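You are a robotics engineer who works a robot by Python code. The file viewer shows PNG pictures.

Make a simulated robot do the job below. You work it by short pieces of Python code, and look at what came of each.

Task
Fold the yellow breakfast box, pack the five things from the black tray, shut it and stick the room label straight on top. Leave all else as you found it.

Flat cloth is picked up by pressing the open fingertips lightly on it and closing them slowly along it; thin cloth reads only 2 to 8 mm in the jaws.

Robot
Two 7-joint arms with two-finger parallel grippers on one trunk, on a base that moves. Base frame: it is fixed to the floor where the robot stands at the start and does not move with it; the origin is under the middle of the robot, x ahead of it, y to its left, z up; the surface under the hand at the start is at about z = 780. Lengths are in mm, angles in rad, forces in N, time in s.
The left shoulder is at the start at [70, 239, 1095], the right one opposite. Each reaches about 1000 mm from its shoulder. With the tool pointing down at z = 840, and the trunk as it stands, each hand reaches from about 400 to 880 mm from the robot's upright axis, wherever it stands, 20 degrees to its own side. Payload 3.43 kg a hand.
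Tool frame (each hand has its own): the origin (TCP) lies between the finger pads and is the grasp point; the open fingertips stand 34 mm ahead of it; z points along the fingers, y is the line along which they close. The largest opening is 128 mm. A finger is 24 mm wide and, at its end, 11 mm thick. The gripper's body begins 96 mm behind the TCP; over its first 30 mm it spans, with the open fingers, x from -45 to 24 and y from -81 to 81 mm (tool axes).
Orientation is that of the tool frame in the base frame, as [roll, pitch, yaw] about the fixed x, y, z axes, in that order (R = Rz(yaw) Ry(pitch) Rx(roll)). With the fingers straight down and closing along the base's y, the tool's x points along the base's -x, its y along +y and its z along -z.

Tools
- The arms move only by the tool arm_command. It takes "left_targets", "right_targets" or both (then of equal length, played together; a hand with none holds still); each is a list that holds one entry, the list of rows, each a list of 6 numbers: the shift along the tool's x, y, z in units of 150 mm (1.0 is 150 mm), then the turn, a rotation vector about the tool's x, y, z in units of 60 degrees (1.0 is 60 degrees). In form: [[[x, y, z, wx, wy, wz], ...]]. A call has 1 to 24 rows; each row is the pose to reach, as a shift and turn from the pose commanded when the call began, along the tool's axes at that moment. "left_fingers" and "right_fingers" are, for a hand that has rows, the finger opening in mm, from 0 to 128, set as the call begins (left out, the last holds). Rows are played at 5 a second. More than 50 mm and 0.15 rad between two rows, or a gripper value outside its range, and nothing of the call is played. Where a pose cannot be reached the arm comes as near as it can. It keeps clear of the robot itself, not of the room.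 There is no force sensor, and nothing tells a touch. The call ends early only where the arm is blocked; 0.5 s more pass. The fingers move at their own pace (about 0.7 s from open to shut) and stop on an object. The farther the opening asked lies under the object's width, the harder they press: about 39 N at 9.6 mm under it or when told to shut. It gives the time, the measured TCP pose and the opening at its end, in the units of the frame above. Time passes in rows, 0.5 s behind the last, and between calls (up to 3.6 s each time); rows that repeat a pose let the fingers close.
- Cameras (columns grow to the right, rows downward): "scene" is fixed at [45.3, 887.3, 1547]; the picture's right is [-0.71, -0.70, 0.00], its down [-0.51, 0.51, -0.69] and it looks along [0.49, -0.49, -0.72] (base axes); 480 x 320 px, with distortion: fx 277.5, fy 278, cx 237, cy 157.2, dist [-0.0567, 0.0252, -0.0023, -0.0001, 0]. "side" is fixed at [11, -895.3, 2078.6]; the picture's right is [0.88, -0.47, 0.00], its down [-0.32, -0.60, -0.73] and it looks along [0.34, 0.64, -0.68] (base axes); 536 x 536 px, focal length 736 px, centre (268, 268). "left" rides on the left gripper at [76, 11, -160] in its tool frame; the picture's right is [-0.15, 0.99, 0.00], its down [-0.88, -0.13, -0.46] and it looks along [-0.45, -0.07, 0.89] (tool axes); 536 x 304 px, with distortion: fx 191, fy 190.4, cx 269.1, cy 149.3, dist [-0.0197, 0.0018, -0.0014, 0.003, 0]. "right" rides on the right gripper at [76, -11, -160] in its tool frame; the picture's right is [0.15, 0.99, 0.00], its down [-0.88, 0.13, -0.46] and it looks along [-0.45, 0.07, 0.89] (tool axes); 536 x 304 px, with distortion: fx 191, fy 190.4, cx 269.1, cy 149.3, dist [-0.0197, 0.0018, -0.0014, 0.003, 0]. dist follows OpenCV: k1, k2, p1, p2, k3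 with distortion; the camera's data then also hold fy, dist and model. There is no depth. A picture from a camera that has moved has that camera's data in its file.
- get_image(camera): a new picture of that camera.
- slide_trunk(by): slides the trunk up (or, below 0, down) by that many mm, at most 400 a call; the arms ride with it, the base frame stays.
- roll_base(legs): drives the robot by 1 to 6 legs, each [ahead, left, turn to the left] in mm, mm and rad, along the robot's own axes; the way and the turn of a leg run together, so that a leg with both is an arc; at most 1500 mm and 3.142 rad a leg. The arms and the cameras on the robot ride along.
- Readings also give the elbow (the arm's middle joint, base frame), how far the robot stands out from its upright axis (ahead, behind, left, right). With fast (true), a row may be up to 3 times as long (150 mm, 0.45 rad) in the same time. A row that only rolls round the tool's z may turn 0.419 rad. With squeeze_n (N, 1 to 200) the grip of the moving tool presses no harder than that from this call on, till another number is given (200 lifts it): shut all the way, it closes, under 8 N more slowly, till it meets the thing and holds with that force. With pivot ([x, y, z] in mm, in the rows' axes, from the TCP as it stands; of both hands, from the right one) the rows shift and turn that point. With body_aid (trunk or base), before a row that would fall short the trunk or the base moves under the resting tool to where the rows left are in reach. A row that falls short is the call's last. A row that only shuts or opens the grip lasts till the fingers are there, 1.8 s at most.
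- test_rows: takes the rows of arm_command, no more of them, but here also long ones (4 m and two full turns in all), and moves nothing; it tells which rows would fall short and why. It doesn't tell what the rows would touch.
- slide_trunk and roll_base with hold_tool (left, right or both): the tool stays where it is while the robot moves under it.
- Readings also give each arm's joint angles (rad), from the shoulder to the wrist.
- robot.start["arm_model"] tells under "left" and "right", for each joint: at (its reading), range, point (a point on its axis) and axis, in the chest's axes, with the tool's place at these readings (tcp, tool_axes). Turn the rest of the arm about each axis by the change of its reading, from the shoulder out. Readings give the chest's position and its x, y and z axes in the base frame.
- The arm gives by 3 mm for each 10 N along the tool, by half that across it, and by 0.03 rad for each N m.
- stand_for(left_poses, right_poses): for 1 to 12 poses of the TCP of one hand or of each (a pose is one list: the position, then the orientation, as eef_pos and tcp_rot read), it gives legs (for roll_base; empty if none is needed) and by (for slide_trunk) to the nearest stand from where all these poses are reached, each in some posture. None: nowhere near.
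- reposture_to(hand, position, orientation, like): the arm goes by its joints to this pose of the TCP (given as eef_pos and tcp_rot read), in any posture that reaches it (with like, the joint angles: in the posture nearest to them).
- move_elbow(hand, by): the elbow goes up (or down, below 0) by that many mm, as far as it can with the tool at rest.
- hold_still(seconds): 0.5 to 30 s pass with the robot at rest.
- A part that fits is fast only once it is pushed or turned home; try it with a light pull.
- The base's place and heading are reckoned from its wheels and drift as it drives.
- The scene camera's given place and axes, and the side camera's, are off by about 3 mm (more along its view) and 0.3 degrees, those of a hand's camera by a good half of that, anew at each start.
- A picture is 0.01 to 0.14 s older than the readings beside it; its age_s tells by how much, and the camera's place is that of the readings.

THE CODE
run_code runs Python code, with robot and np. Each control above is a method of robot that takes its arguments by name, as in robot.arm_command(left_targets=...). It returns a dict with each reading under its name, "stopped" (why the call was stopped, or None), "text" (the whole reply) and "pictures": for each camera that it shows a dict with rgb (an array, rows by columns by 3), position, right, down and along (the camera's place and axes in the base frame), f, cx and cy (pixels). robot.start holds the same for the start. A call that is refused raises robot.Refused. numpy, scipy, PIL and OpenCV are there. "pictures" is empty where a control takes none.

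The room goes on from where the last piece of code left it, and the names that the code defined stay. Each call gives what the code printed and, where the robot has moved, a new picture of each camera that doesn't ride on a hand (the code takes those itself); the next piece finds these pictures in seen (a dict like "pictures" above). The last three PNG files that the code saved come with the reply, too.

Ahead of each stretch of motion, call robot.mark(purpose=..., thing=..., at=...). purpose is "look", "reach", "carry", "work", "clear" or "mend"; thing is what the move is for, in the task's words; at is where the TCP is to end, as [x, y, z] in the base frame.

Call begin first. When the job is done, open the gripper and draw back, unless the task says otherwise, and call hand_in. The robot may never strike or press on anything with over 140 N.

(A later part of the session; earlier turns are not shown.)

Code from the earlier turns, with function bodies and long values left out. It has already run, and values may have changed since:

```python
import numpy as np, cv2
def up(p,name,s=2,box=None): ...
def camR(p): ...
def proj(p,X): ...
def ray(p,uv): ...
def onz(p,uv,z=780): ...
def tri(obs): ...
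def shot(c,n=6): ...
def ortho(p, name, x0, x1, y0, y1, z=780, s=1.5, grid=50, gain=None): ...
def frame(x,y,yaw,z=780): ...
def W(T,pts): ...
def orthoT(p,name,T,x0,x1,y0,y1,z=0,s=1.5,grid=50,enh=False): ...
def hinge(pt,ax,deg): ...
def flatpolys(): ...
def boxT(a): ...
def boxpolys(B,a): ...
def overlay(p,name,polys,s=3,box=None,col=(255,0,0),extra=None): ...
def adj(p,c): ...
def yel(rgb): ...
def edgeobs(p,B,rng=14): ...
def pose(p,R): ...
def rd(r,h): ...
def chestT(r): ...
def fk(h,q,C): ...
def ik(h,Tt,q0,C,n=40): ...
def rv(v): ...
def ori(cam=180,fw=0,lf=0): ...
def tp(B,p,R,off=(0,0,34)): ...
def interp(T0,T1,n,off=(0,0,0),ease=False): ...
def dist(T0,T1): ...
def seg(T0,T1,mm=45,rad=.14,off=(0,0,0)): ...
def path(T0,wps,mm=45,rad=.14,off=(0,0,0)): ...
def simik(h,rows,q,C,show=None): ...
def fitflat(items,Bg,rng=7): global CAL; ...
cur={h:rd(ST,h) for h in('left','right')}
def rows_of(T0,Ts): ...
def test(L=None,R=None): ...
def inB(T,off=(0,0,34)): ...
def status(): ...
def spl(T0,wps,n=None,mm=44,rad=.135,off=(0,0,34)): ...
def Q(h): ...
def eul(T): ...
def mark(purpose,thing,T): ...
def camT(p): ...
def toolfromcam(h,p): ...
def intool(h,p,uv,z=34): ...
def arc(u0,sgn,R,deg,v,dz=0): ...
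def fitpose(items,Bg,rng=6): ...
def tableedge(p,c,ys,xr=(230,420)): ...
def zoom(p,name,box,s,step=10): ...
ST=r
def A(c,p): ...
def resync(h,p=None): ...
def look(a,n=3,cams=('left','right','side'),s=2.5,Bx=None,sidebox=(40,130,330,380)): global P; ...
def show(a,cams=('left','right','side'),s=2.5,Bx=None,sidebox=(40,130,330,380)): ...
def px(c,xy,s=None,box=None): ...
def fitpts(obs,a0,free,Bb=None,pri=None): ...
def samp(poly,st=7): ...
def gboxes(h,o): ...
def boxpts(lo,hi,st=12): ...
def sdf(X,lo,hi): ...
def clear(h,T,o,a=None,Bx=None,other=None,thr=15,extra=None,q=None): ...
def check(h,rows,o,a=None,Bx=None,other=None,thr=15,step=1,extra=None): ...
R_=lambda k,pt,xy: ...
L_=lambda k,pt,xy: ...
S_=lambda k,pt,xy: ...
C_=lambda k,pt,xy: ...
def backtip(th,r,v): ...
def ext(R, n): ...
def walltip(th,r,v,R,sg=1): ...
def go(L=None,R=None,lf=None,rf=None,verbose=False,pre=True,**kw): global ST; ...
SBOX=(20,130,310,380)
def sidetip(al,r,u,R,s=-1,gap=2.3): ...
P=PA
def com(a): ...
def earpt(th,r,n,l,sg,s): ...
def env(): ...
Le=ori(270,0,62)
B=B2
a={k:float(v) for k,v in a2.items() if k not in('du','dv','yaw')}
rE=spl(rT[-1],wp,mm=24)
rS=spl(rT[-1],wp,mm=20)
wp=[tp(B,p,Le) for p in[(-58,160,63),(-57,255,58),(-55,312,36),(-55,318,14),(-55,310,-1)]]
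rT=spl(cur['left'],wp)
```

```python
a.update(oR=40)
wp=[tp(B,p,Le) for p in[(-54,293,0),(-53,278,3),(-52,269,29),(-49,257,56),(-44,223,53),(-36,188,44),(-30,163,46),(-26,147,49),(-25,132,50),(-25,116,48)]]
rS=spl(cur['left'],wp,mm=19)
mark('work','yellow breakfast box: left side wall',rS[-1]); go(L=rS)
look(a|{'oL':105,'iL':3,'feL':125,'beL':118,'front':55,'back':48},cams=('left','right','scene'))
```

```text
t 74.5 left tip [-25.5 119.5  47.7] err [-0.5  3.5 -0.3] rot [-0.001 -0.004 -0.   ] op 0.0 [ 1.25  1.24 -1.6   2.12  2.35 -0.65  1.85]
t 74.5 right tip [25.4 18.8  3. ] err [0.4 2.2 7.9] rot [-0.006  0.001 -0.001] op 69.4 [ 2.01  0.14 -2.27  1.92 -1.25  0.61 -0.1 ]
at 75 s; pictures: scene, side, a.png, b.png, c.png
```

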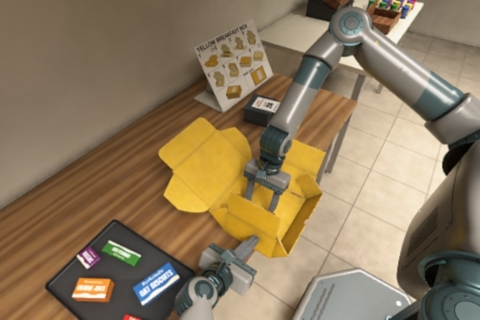

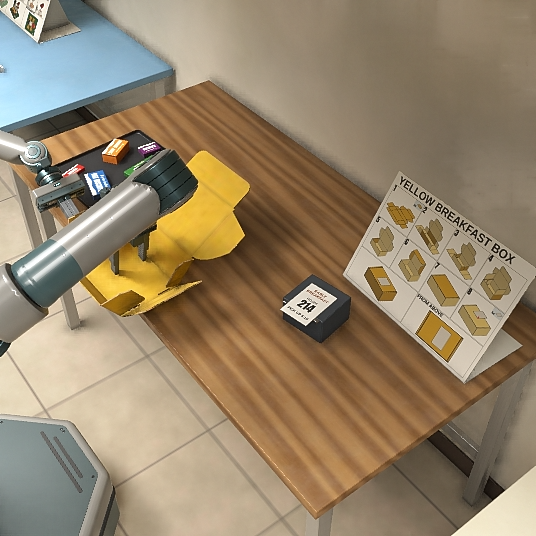

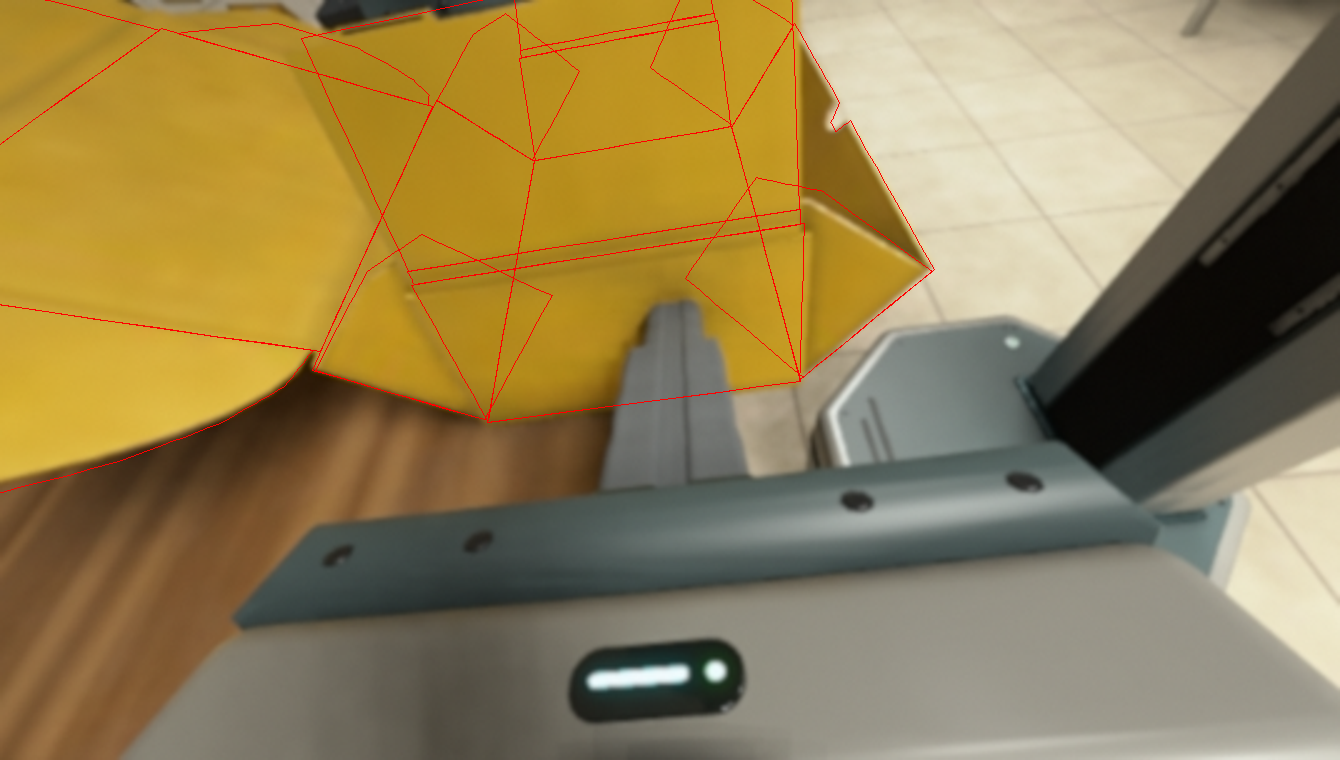

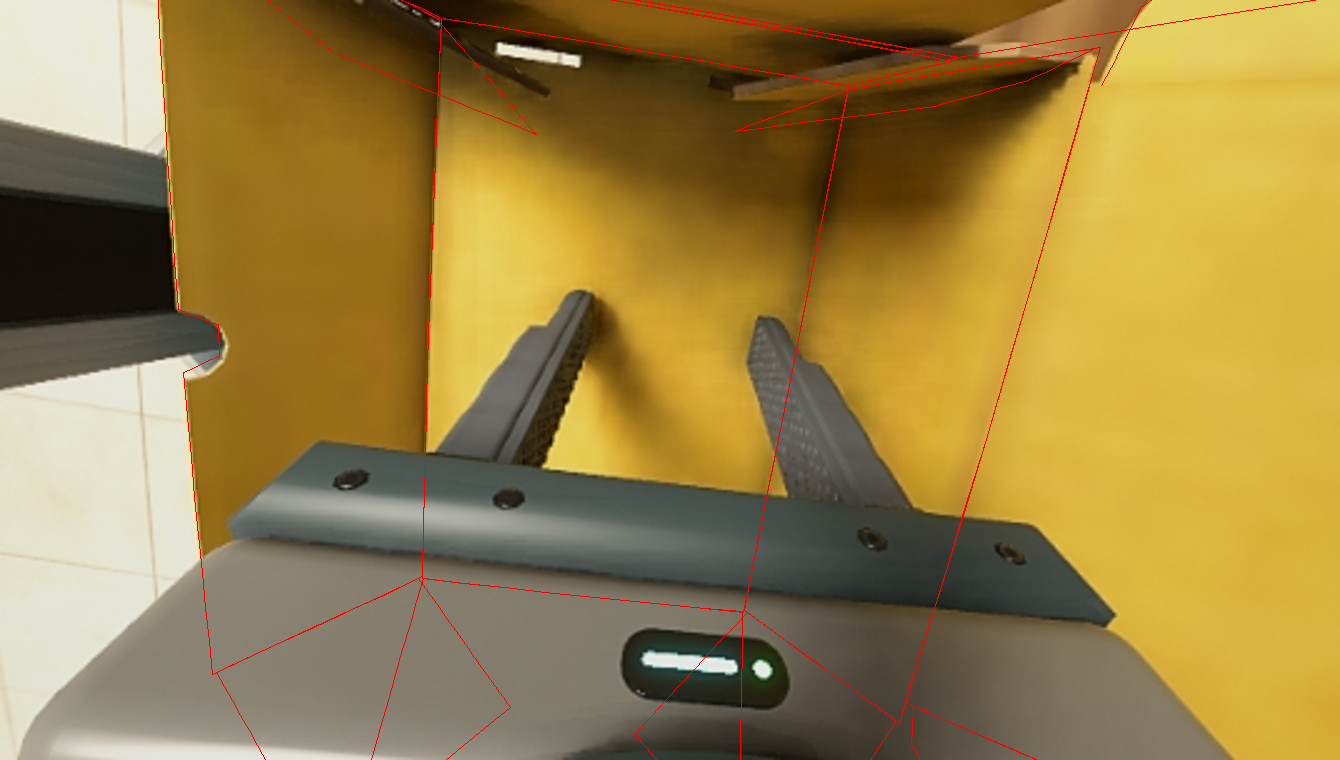

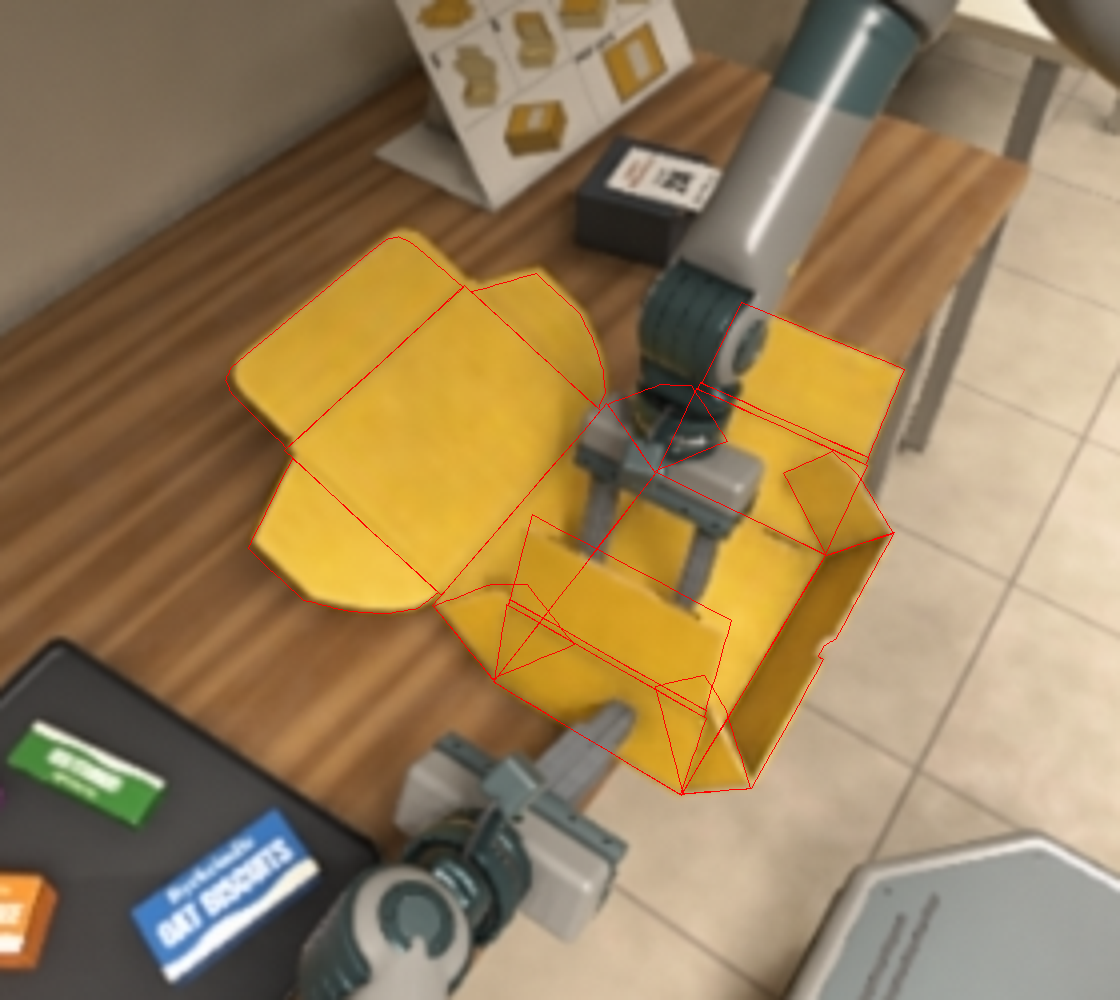

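```python
a.update(oL=44,iL=2,feL=70,beL=68,front=56,back=49)
WO_=58
def Lroll(g): return ori(180,0,g)
print(Lroll(60).round(2))
UPE=(0,-(WO_/2+11),34)   # outer tip edge of the upper (inner) finger of the left hand
LOE=(0,WO_/2,34)         # pad-side tip edge of the lower (outer) finger
def sidept(al,r,s=1,gap=2.3,u=0):
    t=np.radians(al);return np.array([u,s*(125+r*np.cos(t)+gap*np.sin(t)),r*np.sin(t)-gap*np.cos(t)])
Lback=tp(B,sidept(42,120,1,6),Lroll(60),UPE)
La=spl(cur['left'],[tp(B,(-22,160,48),Le),tp(B,(-15,215,45),Le)],mm=34)
Lb=spl(La[-1],[tp(B,(-8,236,46),ori(225,0,61)),Lback])
Rup=cur['right'].copy();Rup[:3,3]+=[0,0,25]
Rup2=tp(B,(22,8,62),ori(90,0,-13))
Ra=[cur['right']]*(len(La)-1)+[Rup,Rup2];La=La+[La[-1]]
RV=ori(90,0,0)
Rb=spl(Ra[-1],[tp(B,(14,-50,112),ori(90,0,-8)),tp(B,(6,-125,118),ori(90,0,-2)),tp(B,(6,-148,108),RV)],len(Lb))
Lb=spl(La[-1],[tp(B,(-8,236,46),ori(225,0,61)),Lback],len(Rb))
print(len(La),len(Lb),len(Rb),dist(Rup,Rup2))
check('left',La[-2:]+Lb,WO_,a,thr=14);print()
check('right',Ra[-2:]+Rb,128,a,thr=14)
ql=simik('left',La+Lb,Q('left'),chestT(ST));qr=simik('right',Ra+Rb,Q('right'),chestT(ST))
roll=[tp(B,(0,127.5,58),Lroll(g),LOE) for g in(60,45,30,15,0)]
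simik('left',path(Lback,roll),ql,chestT(ST))
test(L=La+Lb,R=Ra+Rb)
```

```text
[[-1.    0.    0.  ]
 [ 0.    0.5  -0.87]
 [ 0.   -0.87 -0.5 ]]
4 12 12 (np.float64(42.93725224478288), 0.034906585039886626)
0 [-15. 215.  45.] 
1 [-15. 215.  45.] 
2 [-14. 220.  45.] 
3 [-13. 225.  46.] 
4 [-12. 229.  46.] 
5 [-10. 232.  46.] f-/iL:12
6 [ -9. 235.  46.] f-/iL:11
7 [ -8. 236.  46.] f-/iL:9
8 [ -7. 237.  46.] f-/iL:8 F-/iL:12
9 [ -5. 237.  45.] f-/iL:6 F-/iL:11 f+/table:12
10 [ -4. 238.  45.] f-/iL:7 f+/table:11 F-/iL:11
11 [ -3. 238.  44.] f-/iL:7 f+/table:10 F-/iL:11
12 [ -1. 238.  42.] f+/table:9 f-/iL:9 F-/iL:12
13 [  0. 238.  41.] f+/table:9 f-/iL:11

0 [25. 17. 20.] f+/back:1
1 [22.  8. 62.] 
2 [21. -0. 74.] 
3 [ 19. -10.  85.] 
4 [ 18. -20.  96.] 
5 [ 16. -32. 105.] 
6 [ 15. -45. 111.] 
7 [ 13. -60. 113.] 
8 [ 11. -75. 115.] 
9 [  9. -90. 117.] 
10 [   7. -105.  118.] 
11 [   6. -120.  118.] 
12 [   6. -135.  115.] 
13 [   6. -148.  108.] f+/beR:13
 left n 16 err 0.0 margin 0.33 [ 1.05  1.34 -1.34  1.87  2.47 -0.98  0.08] elbow [ -85. 1026. 1040.]
 right n 16 err 0.0 margin 0.29 [ 2.26  0.39 -2.28  2.07 -1.12  0.98 -0.27] elbow [ 302.   48. 1337.]
 left n 11 err 0.0 margin 0.32 [ 1.71  0.63 -1.71  2.14  1.64 -1.47  1.51] elbow [ 189.  889. 1143.]
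every row is in reach
at 75 s; pictures: scene, side
```

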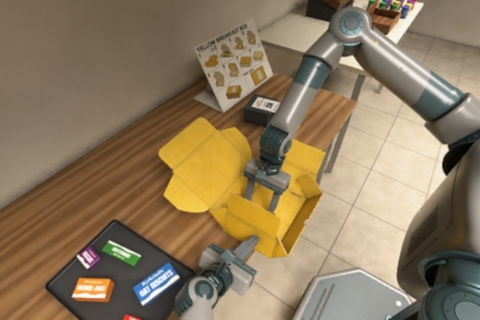

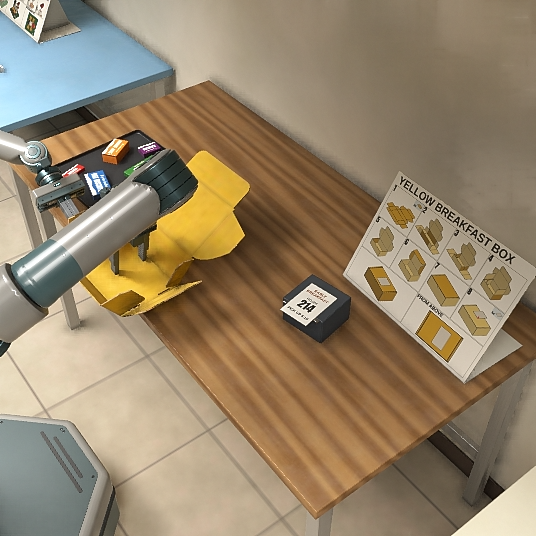

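```python
Lback=tp(B,sidept(42,125,1,6),Lroll(60),UPE)
La=spl(cur['left'],[tp(B,(-22,160,48),Le),tp(B,(-15,220,47),Le)],n=5,mm=34)
Ra=[cur['right']]*3+[Rup,Rup2]
Lb=spl(La[-1],[tp(B,(-8,240,48),ori(225,0,61)),Lback],len(Rb))
mark('reach','yellow breakfast box: right ears, left side wall',Rb[-1]); go(L=La,R=Ra)
go(L=Lb,R=Rb,lf=WO_,rf=128)
look(a,cams=('left','right','side'),sidebox=SBOX);P['scene']=shot('scene',3)
```

```text
t 77.1 left tip [-15.3 220.3  45.9] err [-0.3  0.3 -1.1] rot [-0.003 -0.002 -0.004] op 0.0 [ 1.17  1.37 -1.5   1.95  2.53 -0.9   1.6 ]
t 77.1 right tip [22.   5.9 64.8] err [-0.  -2.1  2.8] rot [-0.006  0.005  0.001] op 70.0 [ 2.1   0.18 -2.2   1.94 -1.13  0.72 -0.16]
t 80.1 left tip [ -1.8 242.6  43.1] err [-1.8  0.7 -1.5] rot [-0.002  0.001 -0.001] op 57.6 [ 1.09  1.36 -1.37  1.88  2.48 -0.98  0.06]
t 80.1 right tip [   3.7 -147.3  109.6] err [-2.3  0.7  1.6] rot [ 0.     0.006 -0.001] op 127.6 [ 2.25  0.42 -2.24  2.09 -1.14  1.01 -0.25]
at 80 s; pictures: scene, side, a.png, b.png, c.png
```

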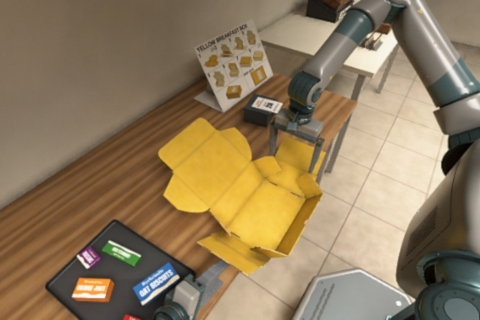

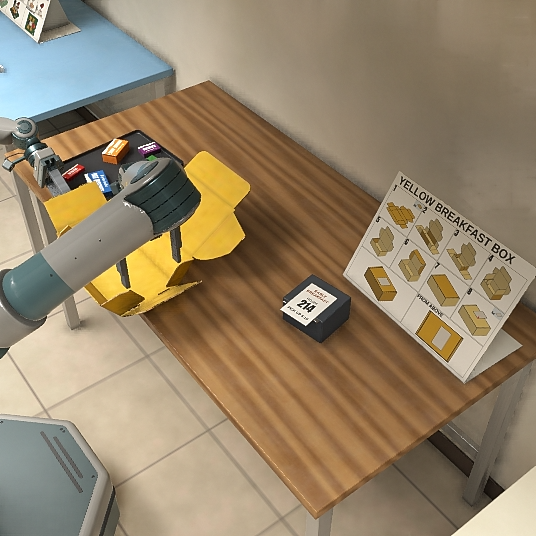

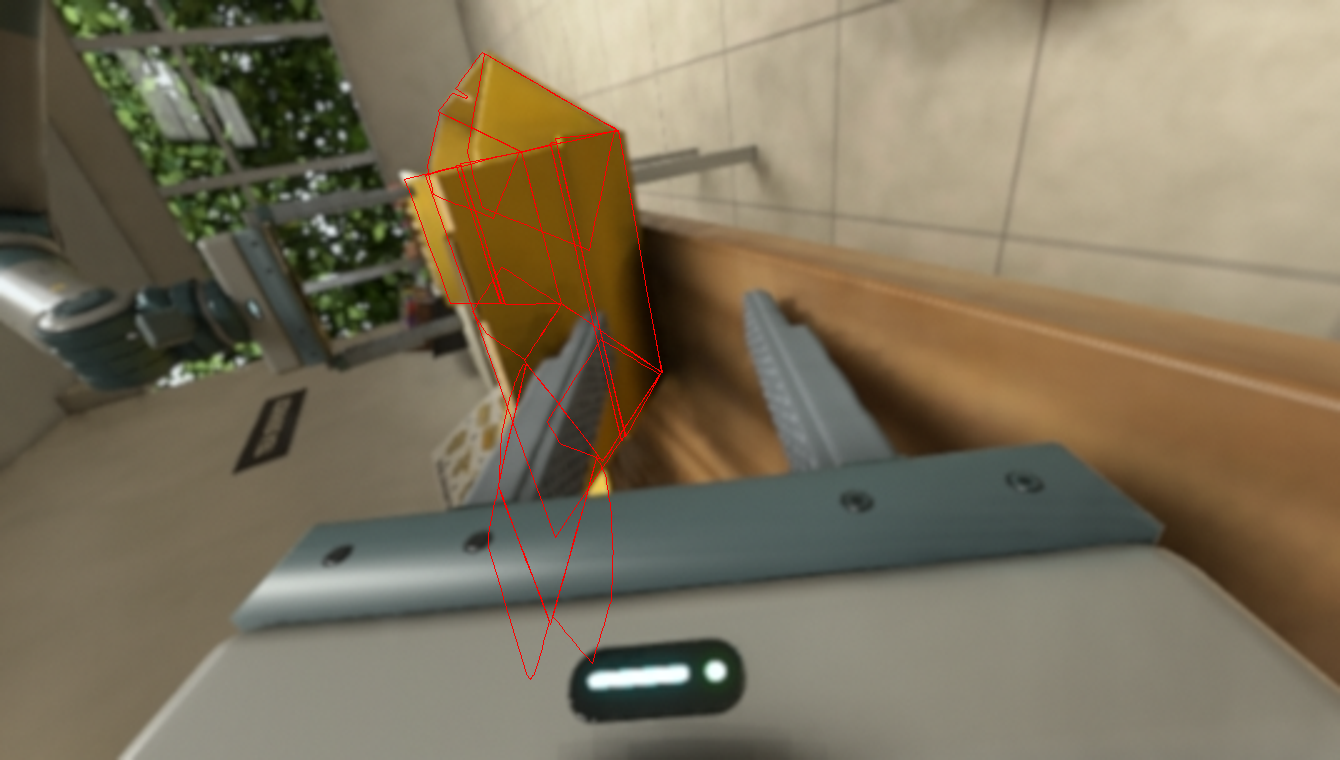

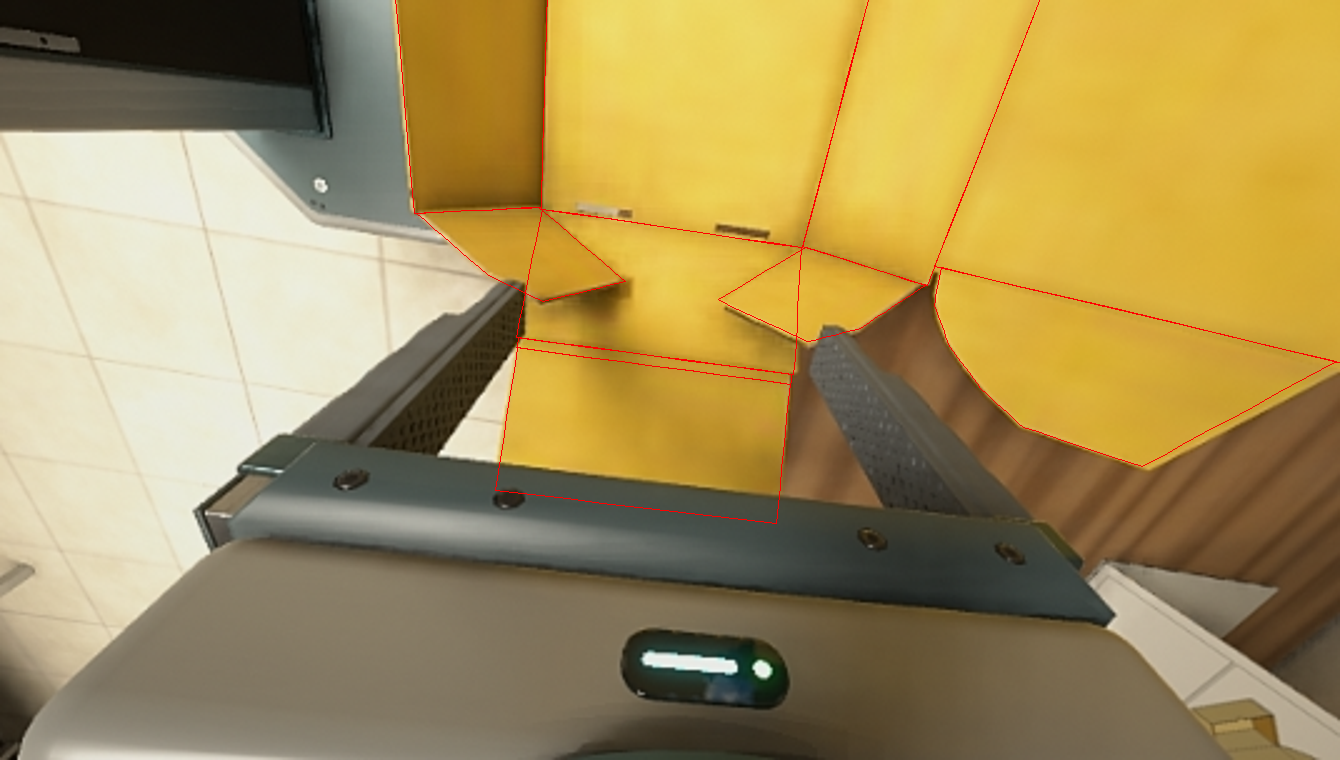

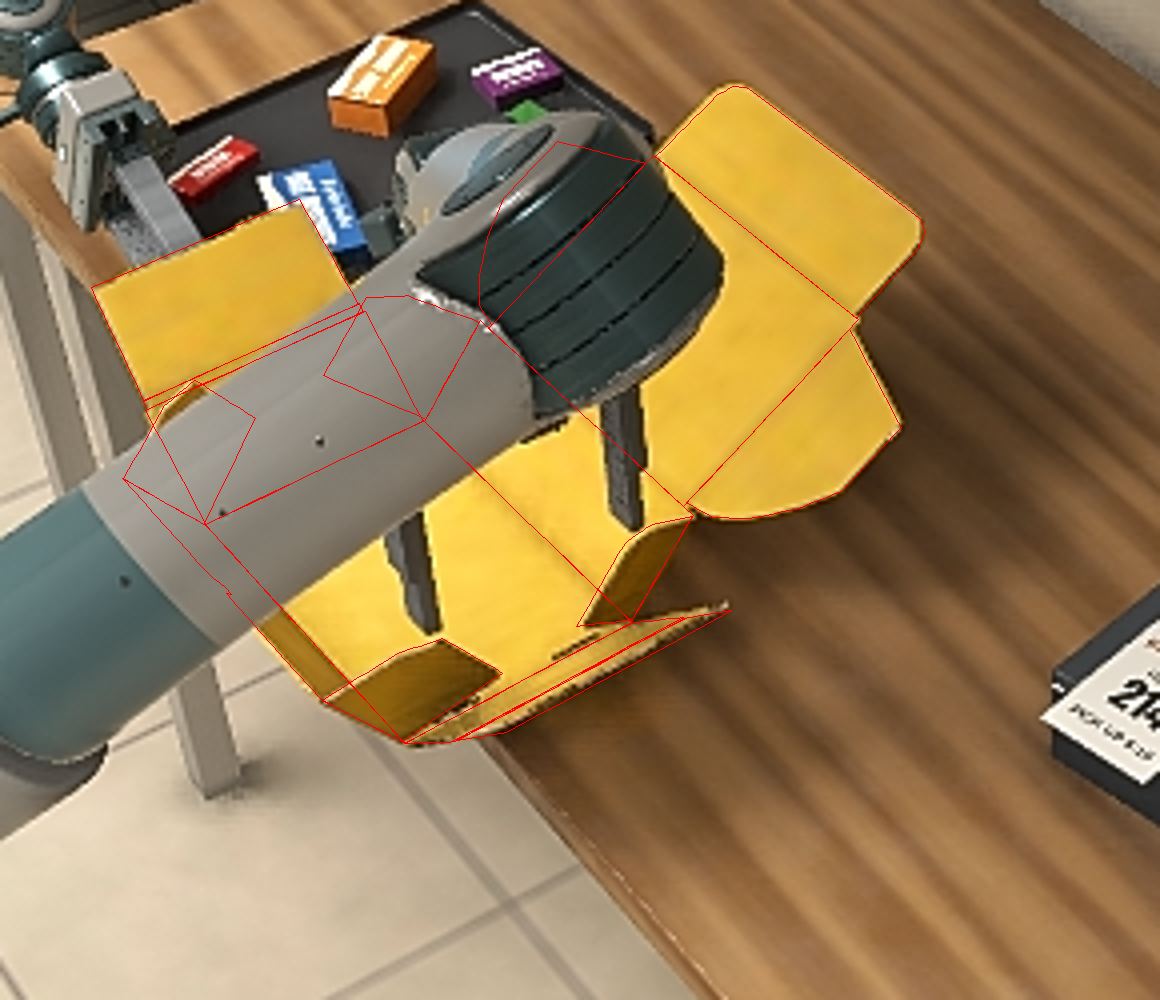

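```python
P['right']=shot('right',6);P['side']=shot('side',6)
Tr=rd(ST,'right');Tc=toolfromcam('right',P['right'])
print(inB(Tr).round(1),inB(Tc).round(1))
o=64
tips=[W(Tc,[[-12,s*o,34],[12,s*o,34],[12,s*(o+11),34],[-12,s*(o+11),34]]) for s in(1,-1)]
overlay(A('right',P['right']),'a.png',[],7,(175,85,375,160),extra=tips)
overlay(A('side',P['side']),'b.png',[],10,(90,240,205,320),extra=tips)
overlay(A('scene',P['scene']),'c.png',[],10,(240,130,340,210),extra=tips)
Tb=boxT(a)
for k,sg in(('feR',-1),('beR',1)): print(k,W(Tb[k],[[sg*145,-201,0],[sg*157.5,-177,0]]).round(1))
```

```text
[   3.7 -147.3  109.6] [   3.  -148.4  109.1]
feR [[ -57.2 -150.1   92.7]
 [ -82.9 -142.    90.5]]
beR [[  68.9 -151.    94.8]
 [  94.1 -142.6   89.5]]
at 80 s; pictures: a.png, b.png, c.png
```

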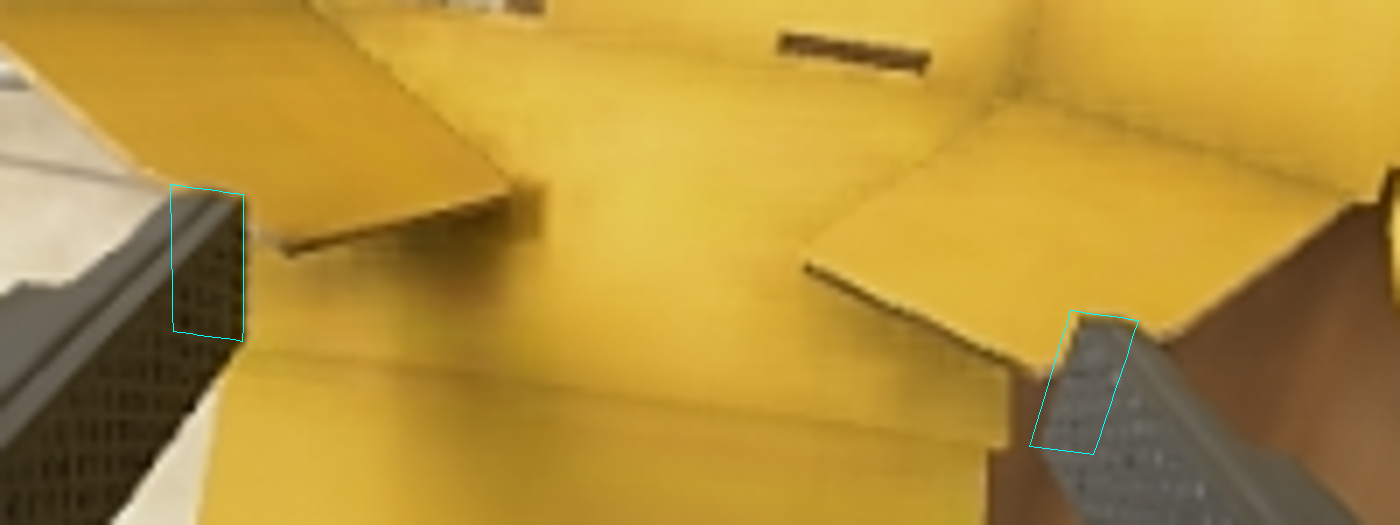

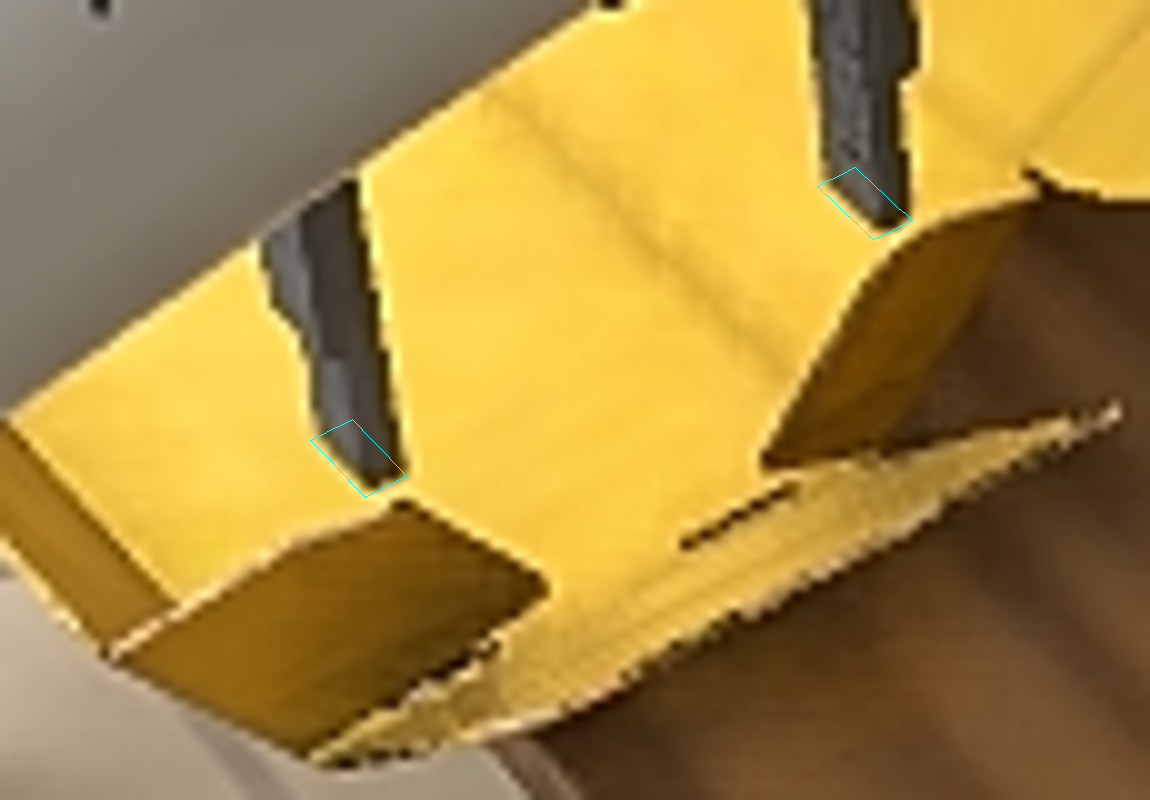

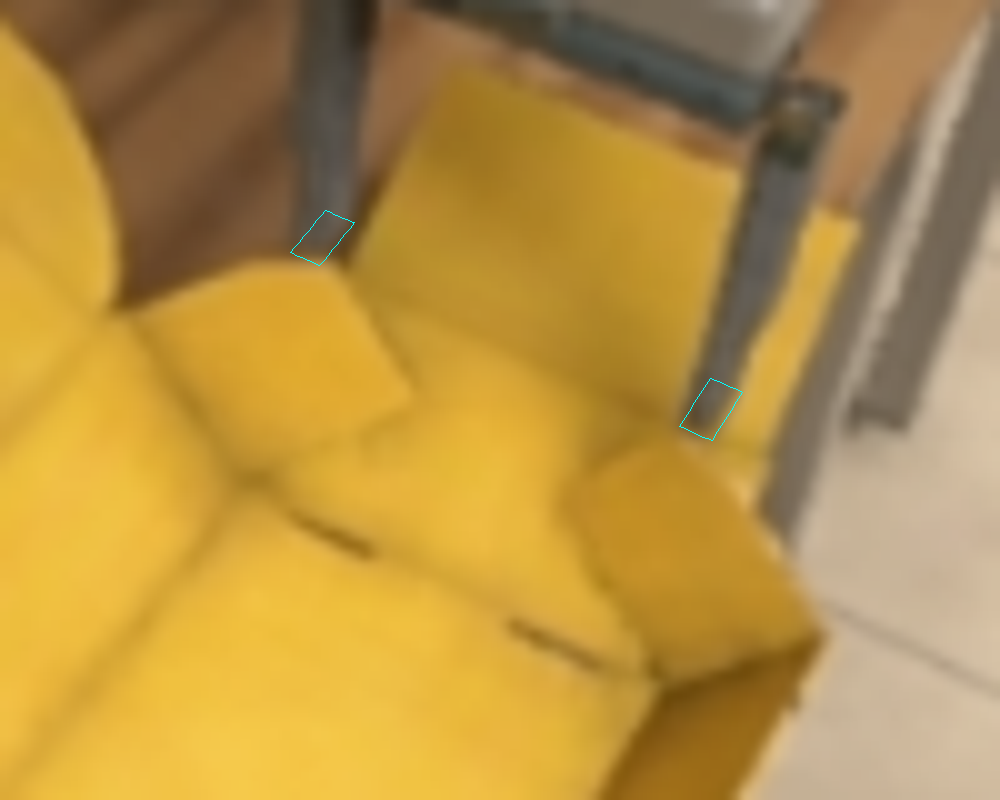

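```python
Bi=np.linalg.inv(B)
def T3(r,s,c):
    obs=[(A('right',P['right']),px('right',r,7,(175,85))),(A('side',P['side']),px('side',s,10,(90,240))),(A('scene',P['scene']),px('scene',c,10,(240,130)))]
    X,e=tri(obs);return W(Bi,X).round(1),e
print('front tip',T3((288,251),(402,501),(675,435)))
print('back tip',T3((1042,374),(860,280),(340,265)))
print('front low',T3((510,193),(551,585),(563,490)))
print('back low',T3((806,264),(760,462),(412,392)))
def zc(o,y,rho=95.1,tk=10): 
    x=82-(o/2+tk);return x,np.sqrt(rho**2-x*x-y*y)
for o,y in[(128,-23),(84,-4),(58,8),(38,16),(21,22)]: print(o,y,np.round(zc(o,y),1))
```

```text
front tip (array([ -58.1, -149.8,   91.5]), [array([ 0.4, -0.9]), array([0.1, 0. ]), array([ 0.3, -0.2])])
back tip (array([  68.2, -154.1,   92.8]), [array([-2.6, -0.2]), array([ 0.8, -0.8]), array([-0.2,  0.1])])
front low (array([ -25.8, -150. ,   42.5]), [array([ 0.6, -0.3]), array([-0.4,  0.2]), array([ 0.1, -0.2])])
back low (array([  33.7, -153.6,   50.5]), [array([ 0.1, -0.2]), array([ 0.2, -0.1]), array([0.2, 0.1])])
128 -23 [ 8.  91.9]
84 -4 [30.  90.2]
58 8 [43.  84.4]
38 16 [53.  77.3]
21 22 [61.5 69.1]
at 80 s; pictures: none, as the robot has not moved
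```

```python
def HR(u,v,z,fw=0.): return tp(B,(u+2.5,v-0.2,z-1.4),ori(90,fw+0.35,0))   # compensated for the measured offsets
def LB(al,r=123): return tp(B,sidept(al,r,1,2.3,1.5)+[0,-1,1.5],Lroll(60),UPE)
rows=[HR(5,-150,97,.6),HR(5,-150.5,91,.6),HR(5,-150.5,87.5,.6),HR(5,-144,87.5,.5),HR(4.5,-136,87.5,.4),HR(4,-128,87.5,.3)]
mark('work','yellow breakfast box: draw front and back walls upright',HR(0,-102,63)); go(R=rows,L=spl(cur['left'],[LB(47)],n=6))
look(a|{'feR':87,'beR':87,'oL':47},cams=('left','right','side'),sidebox=SBOX)
```

```text
t 82.0 left tip [ -0.4 231.1  54.3] err [-1.9  1.5 -1. ] rot [-0.002  0.001 -0.001] op 57.6 [ 1.1   1.35 -1.36  1.91  2.46 -0.97  0.11]
t 82.0 right tip [   6.4 -127.5   95.3] err [-0.1  0.7  9.2] rot [-0.005 -0.01  -0.006] op 126.9 [ 2.18  0.39 -2.18  2.09 -1.22  1.03 -0.15]
at 82 s; pictures: scene, side, a.png, b.png, c.png
```

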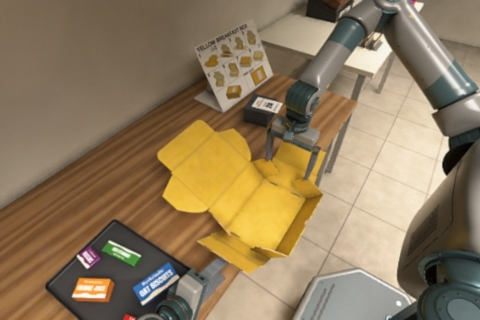

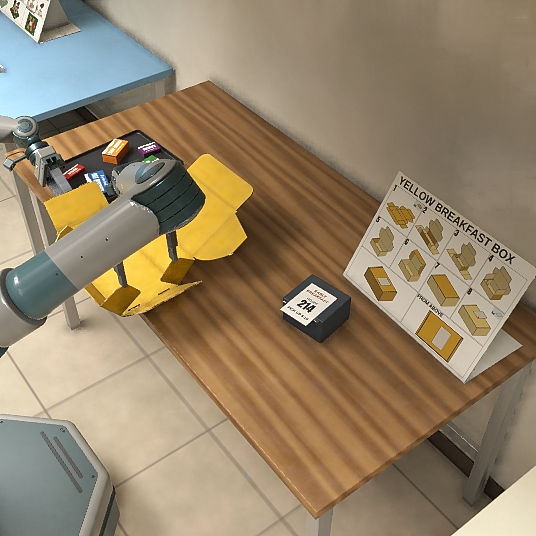

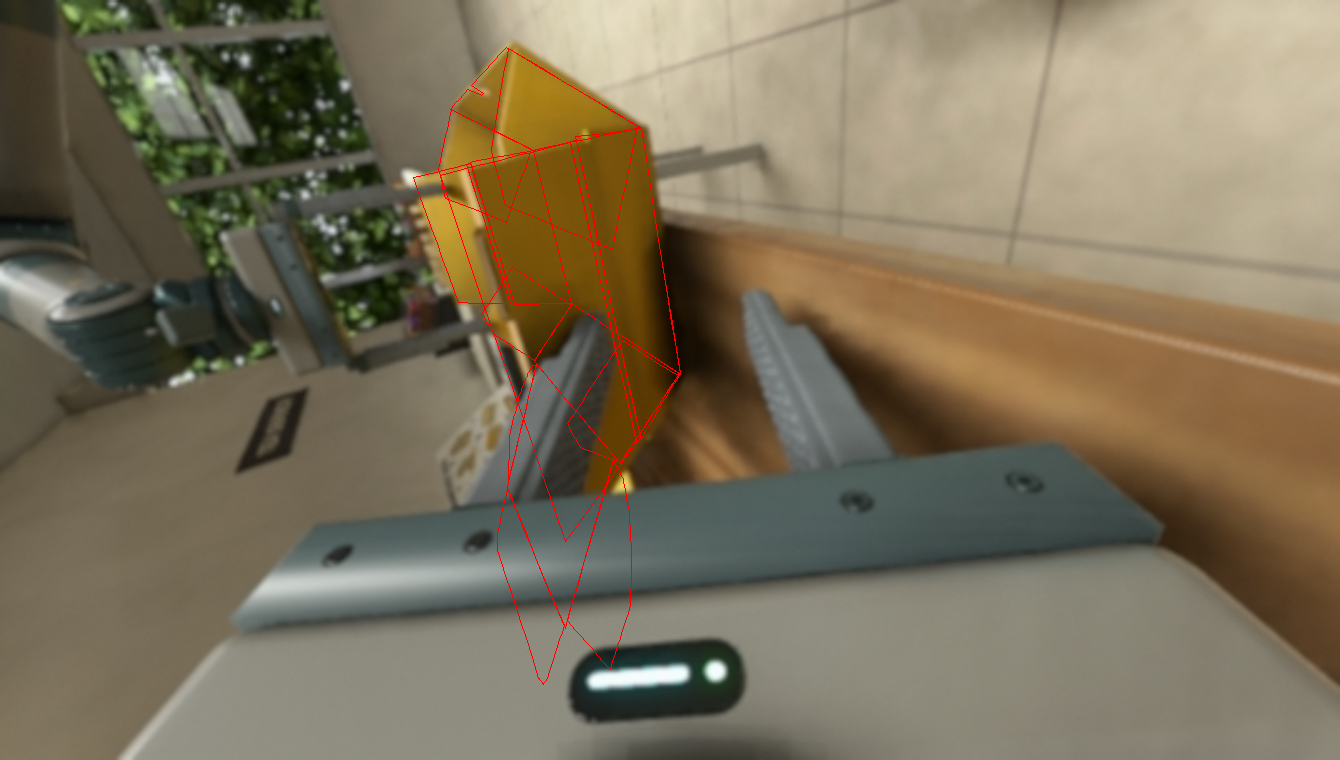

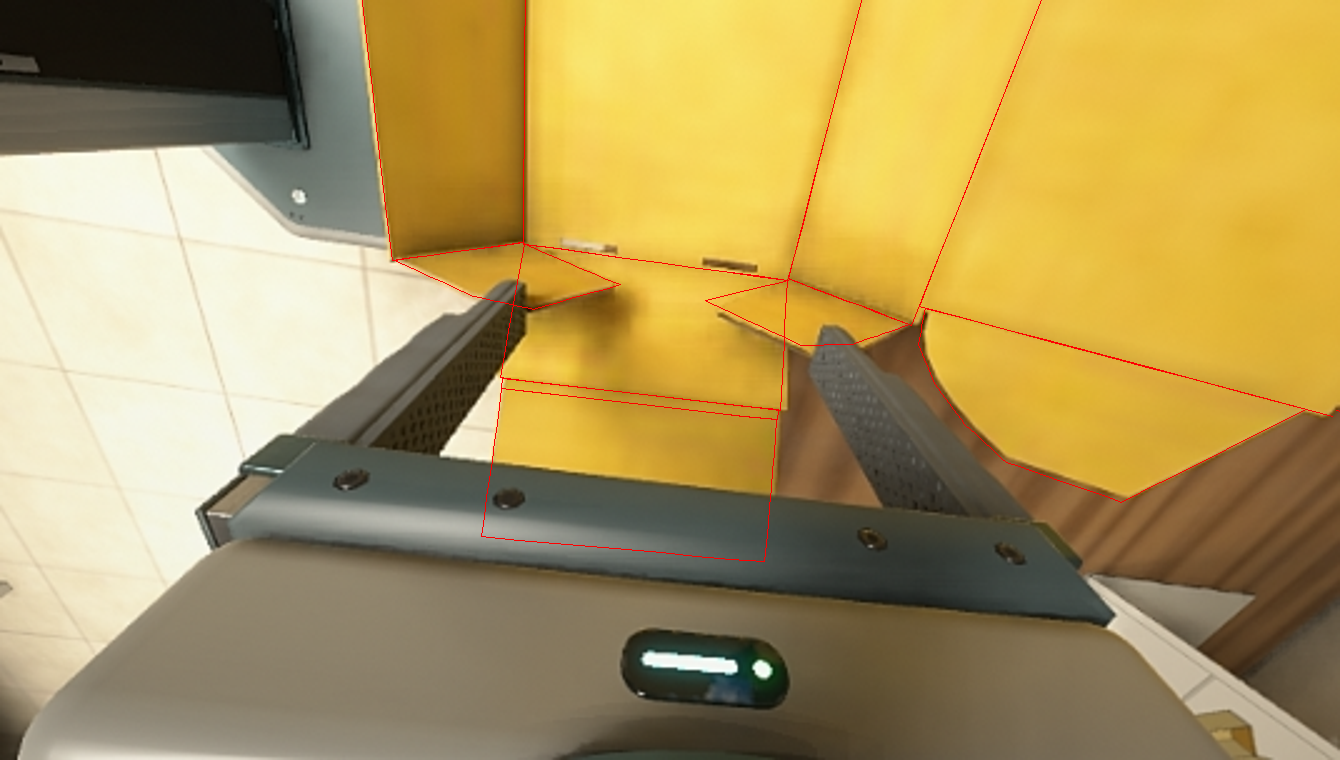

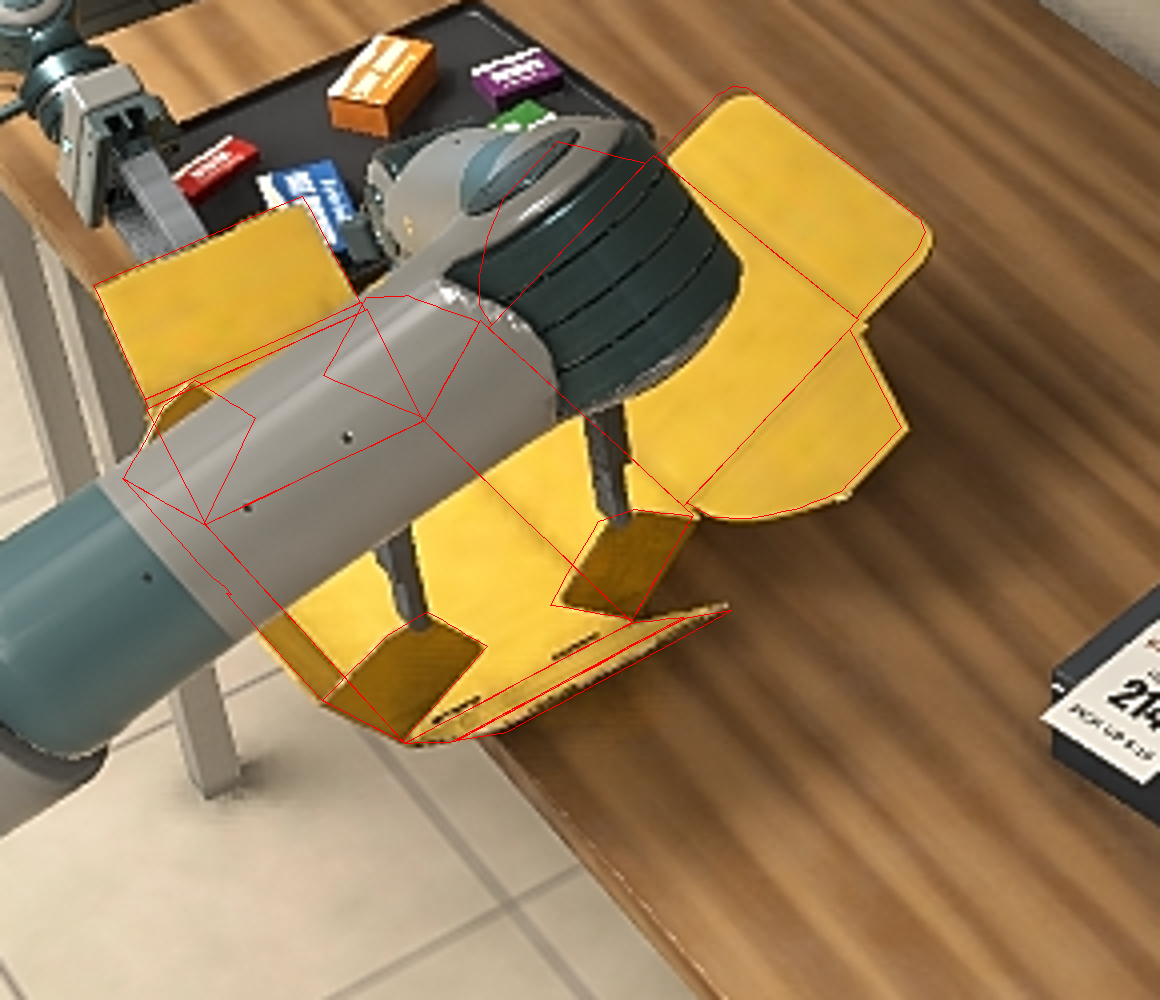

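```python
rows=[HR(3,-127,87,.2),HR(1.5,-122,85),HR(1,-116,82.5)]
go(R=rows,L=spl(cur['left'],[LB(60)],n=3),rf=84)
look(a|{'feR':97,'beR':97,'oL':56,'iL':10,'front':66,'back':64},cams=('left','right','side'),sidebox=SBOX)
```

```text
t 83.8 left tip [ -0.9 210.6  73.6] err [-2.4  3.1  1.3] rot [-0.002  0.001 -0.001] op 57.6 [ 1.13  1.34 -1.35  1.96  2.43 -0.94  0.2 ]
t 83.8 right tip [   3.5 -114.6   89.9] err [-0.   1.6  8.8] rot [-0.007 -0.     0.   ] op 83.4 [ 2.16  0.36 -2.17  2.08 -1.22  1.03 -0.14]
at 84 s; pictures: scene, side, a.png, b.png, c.png
```

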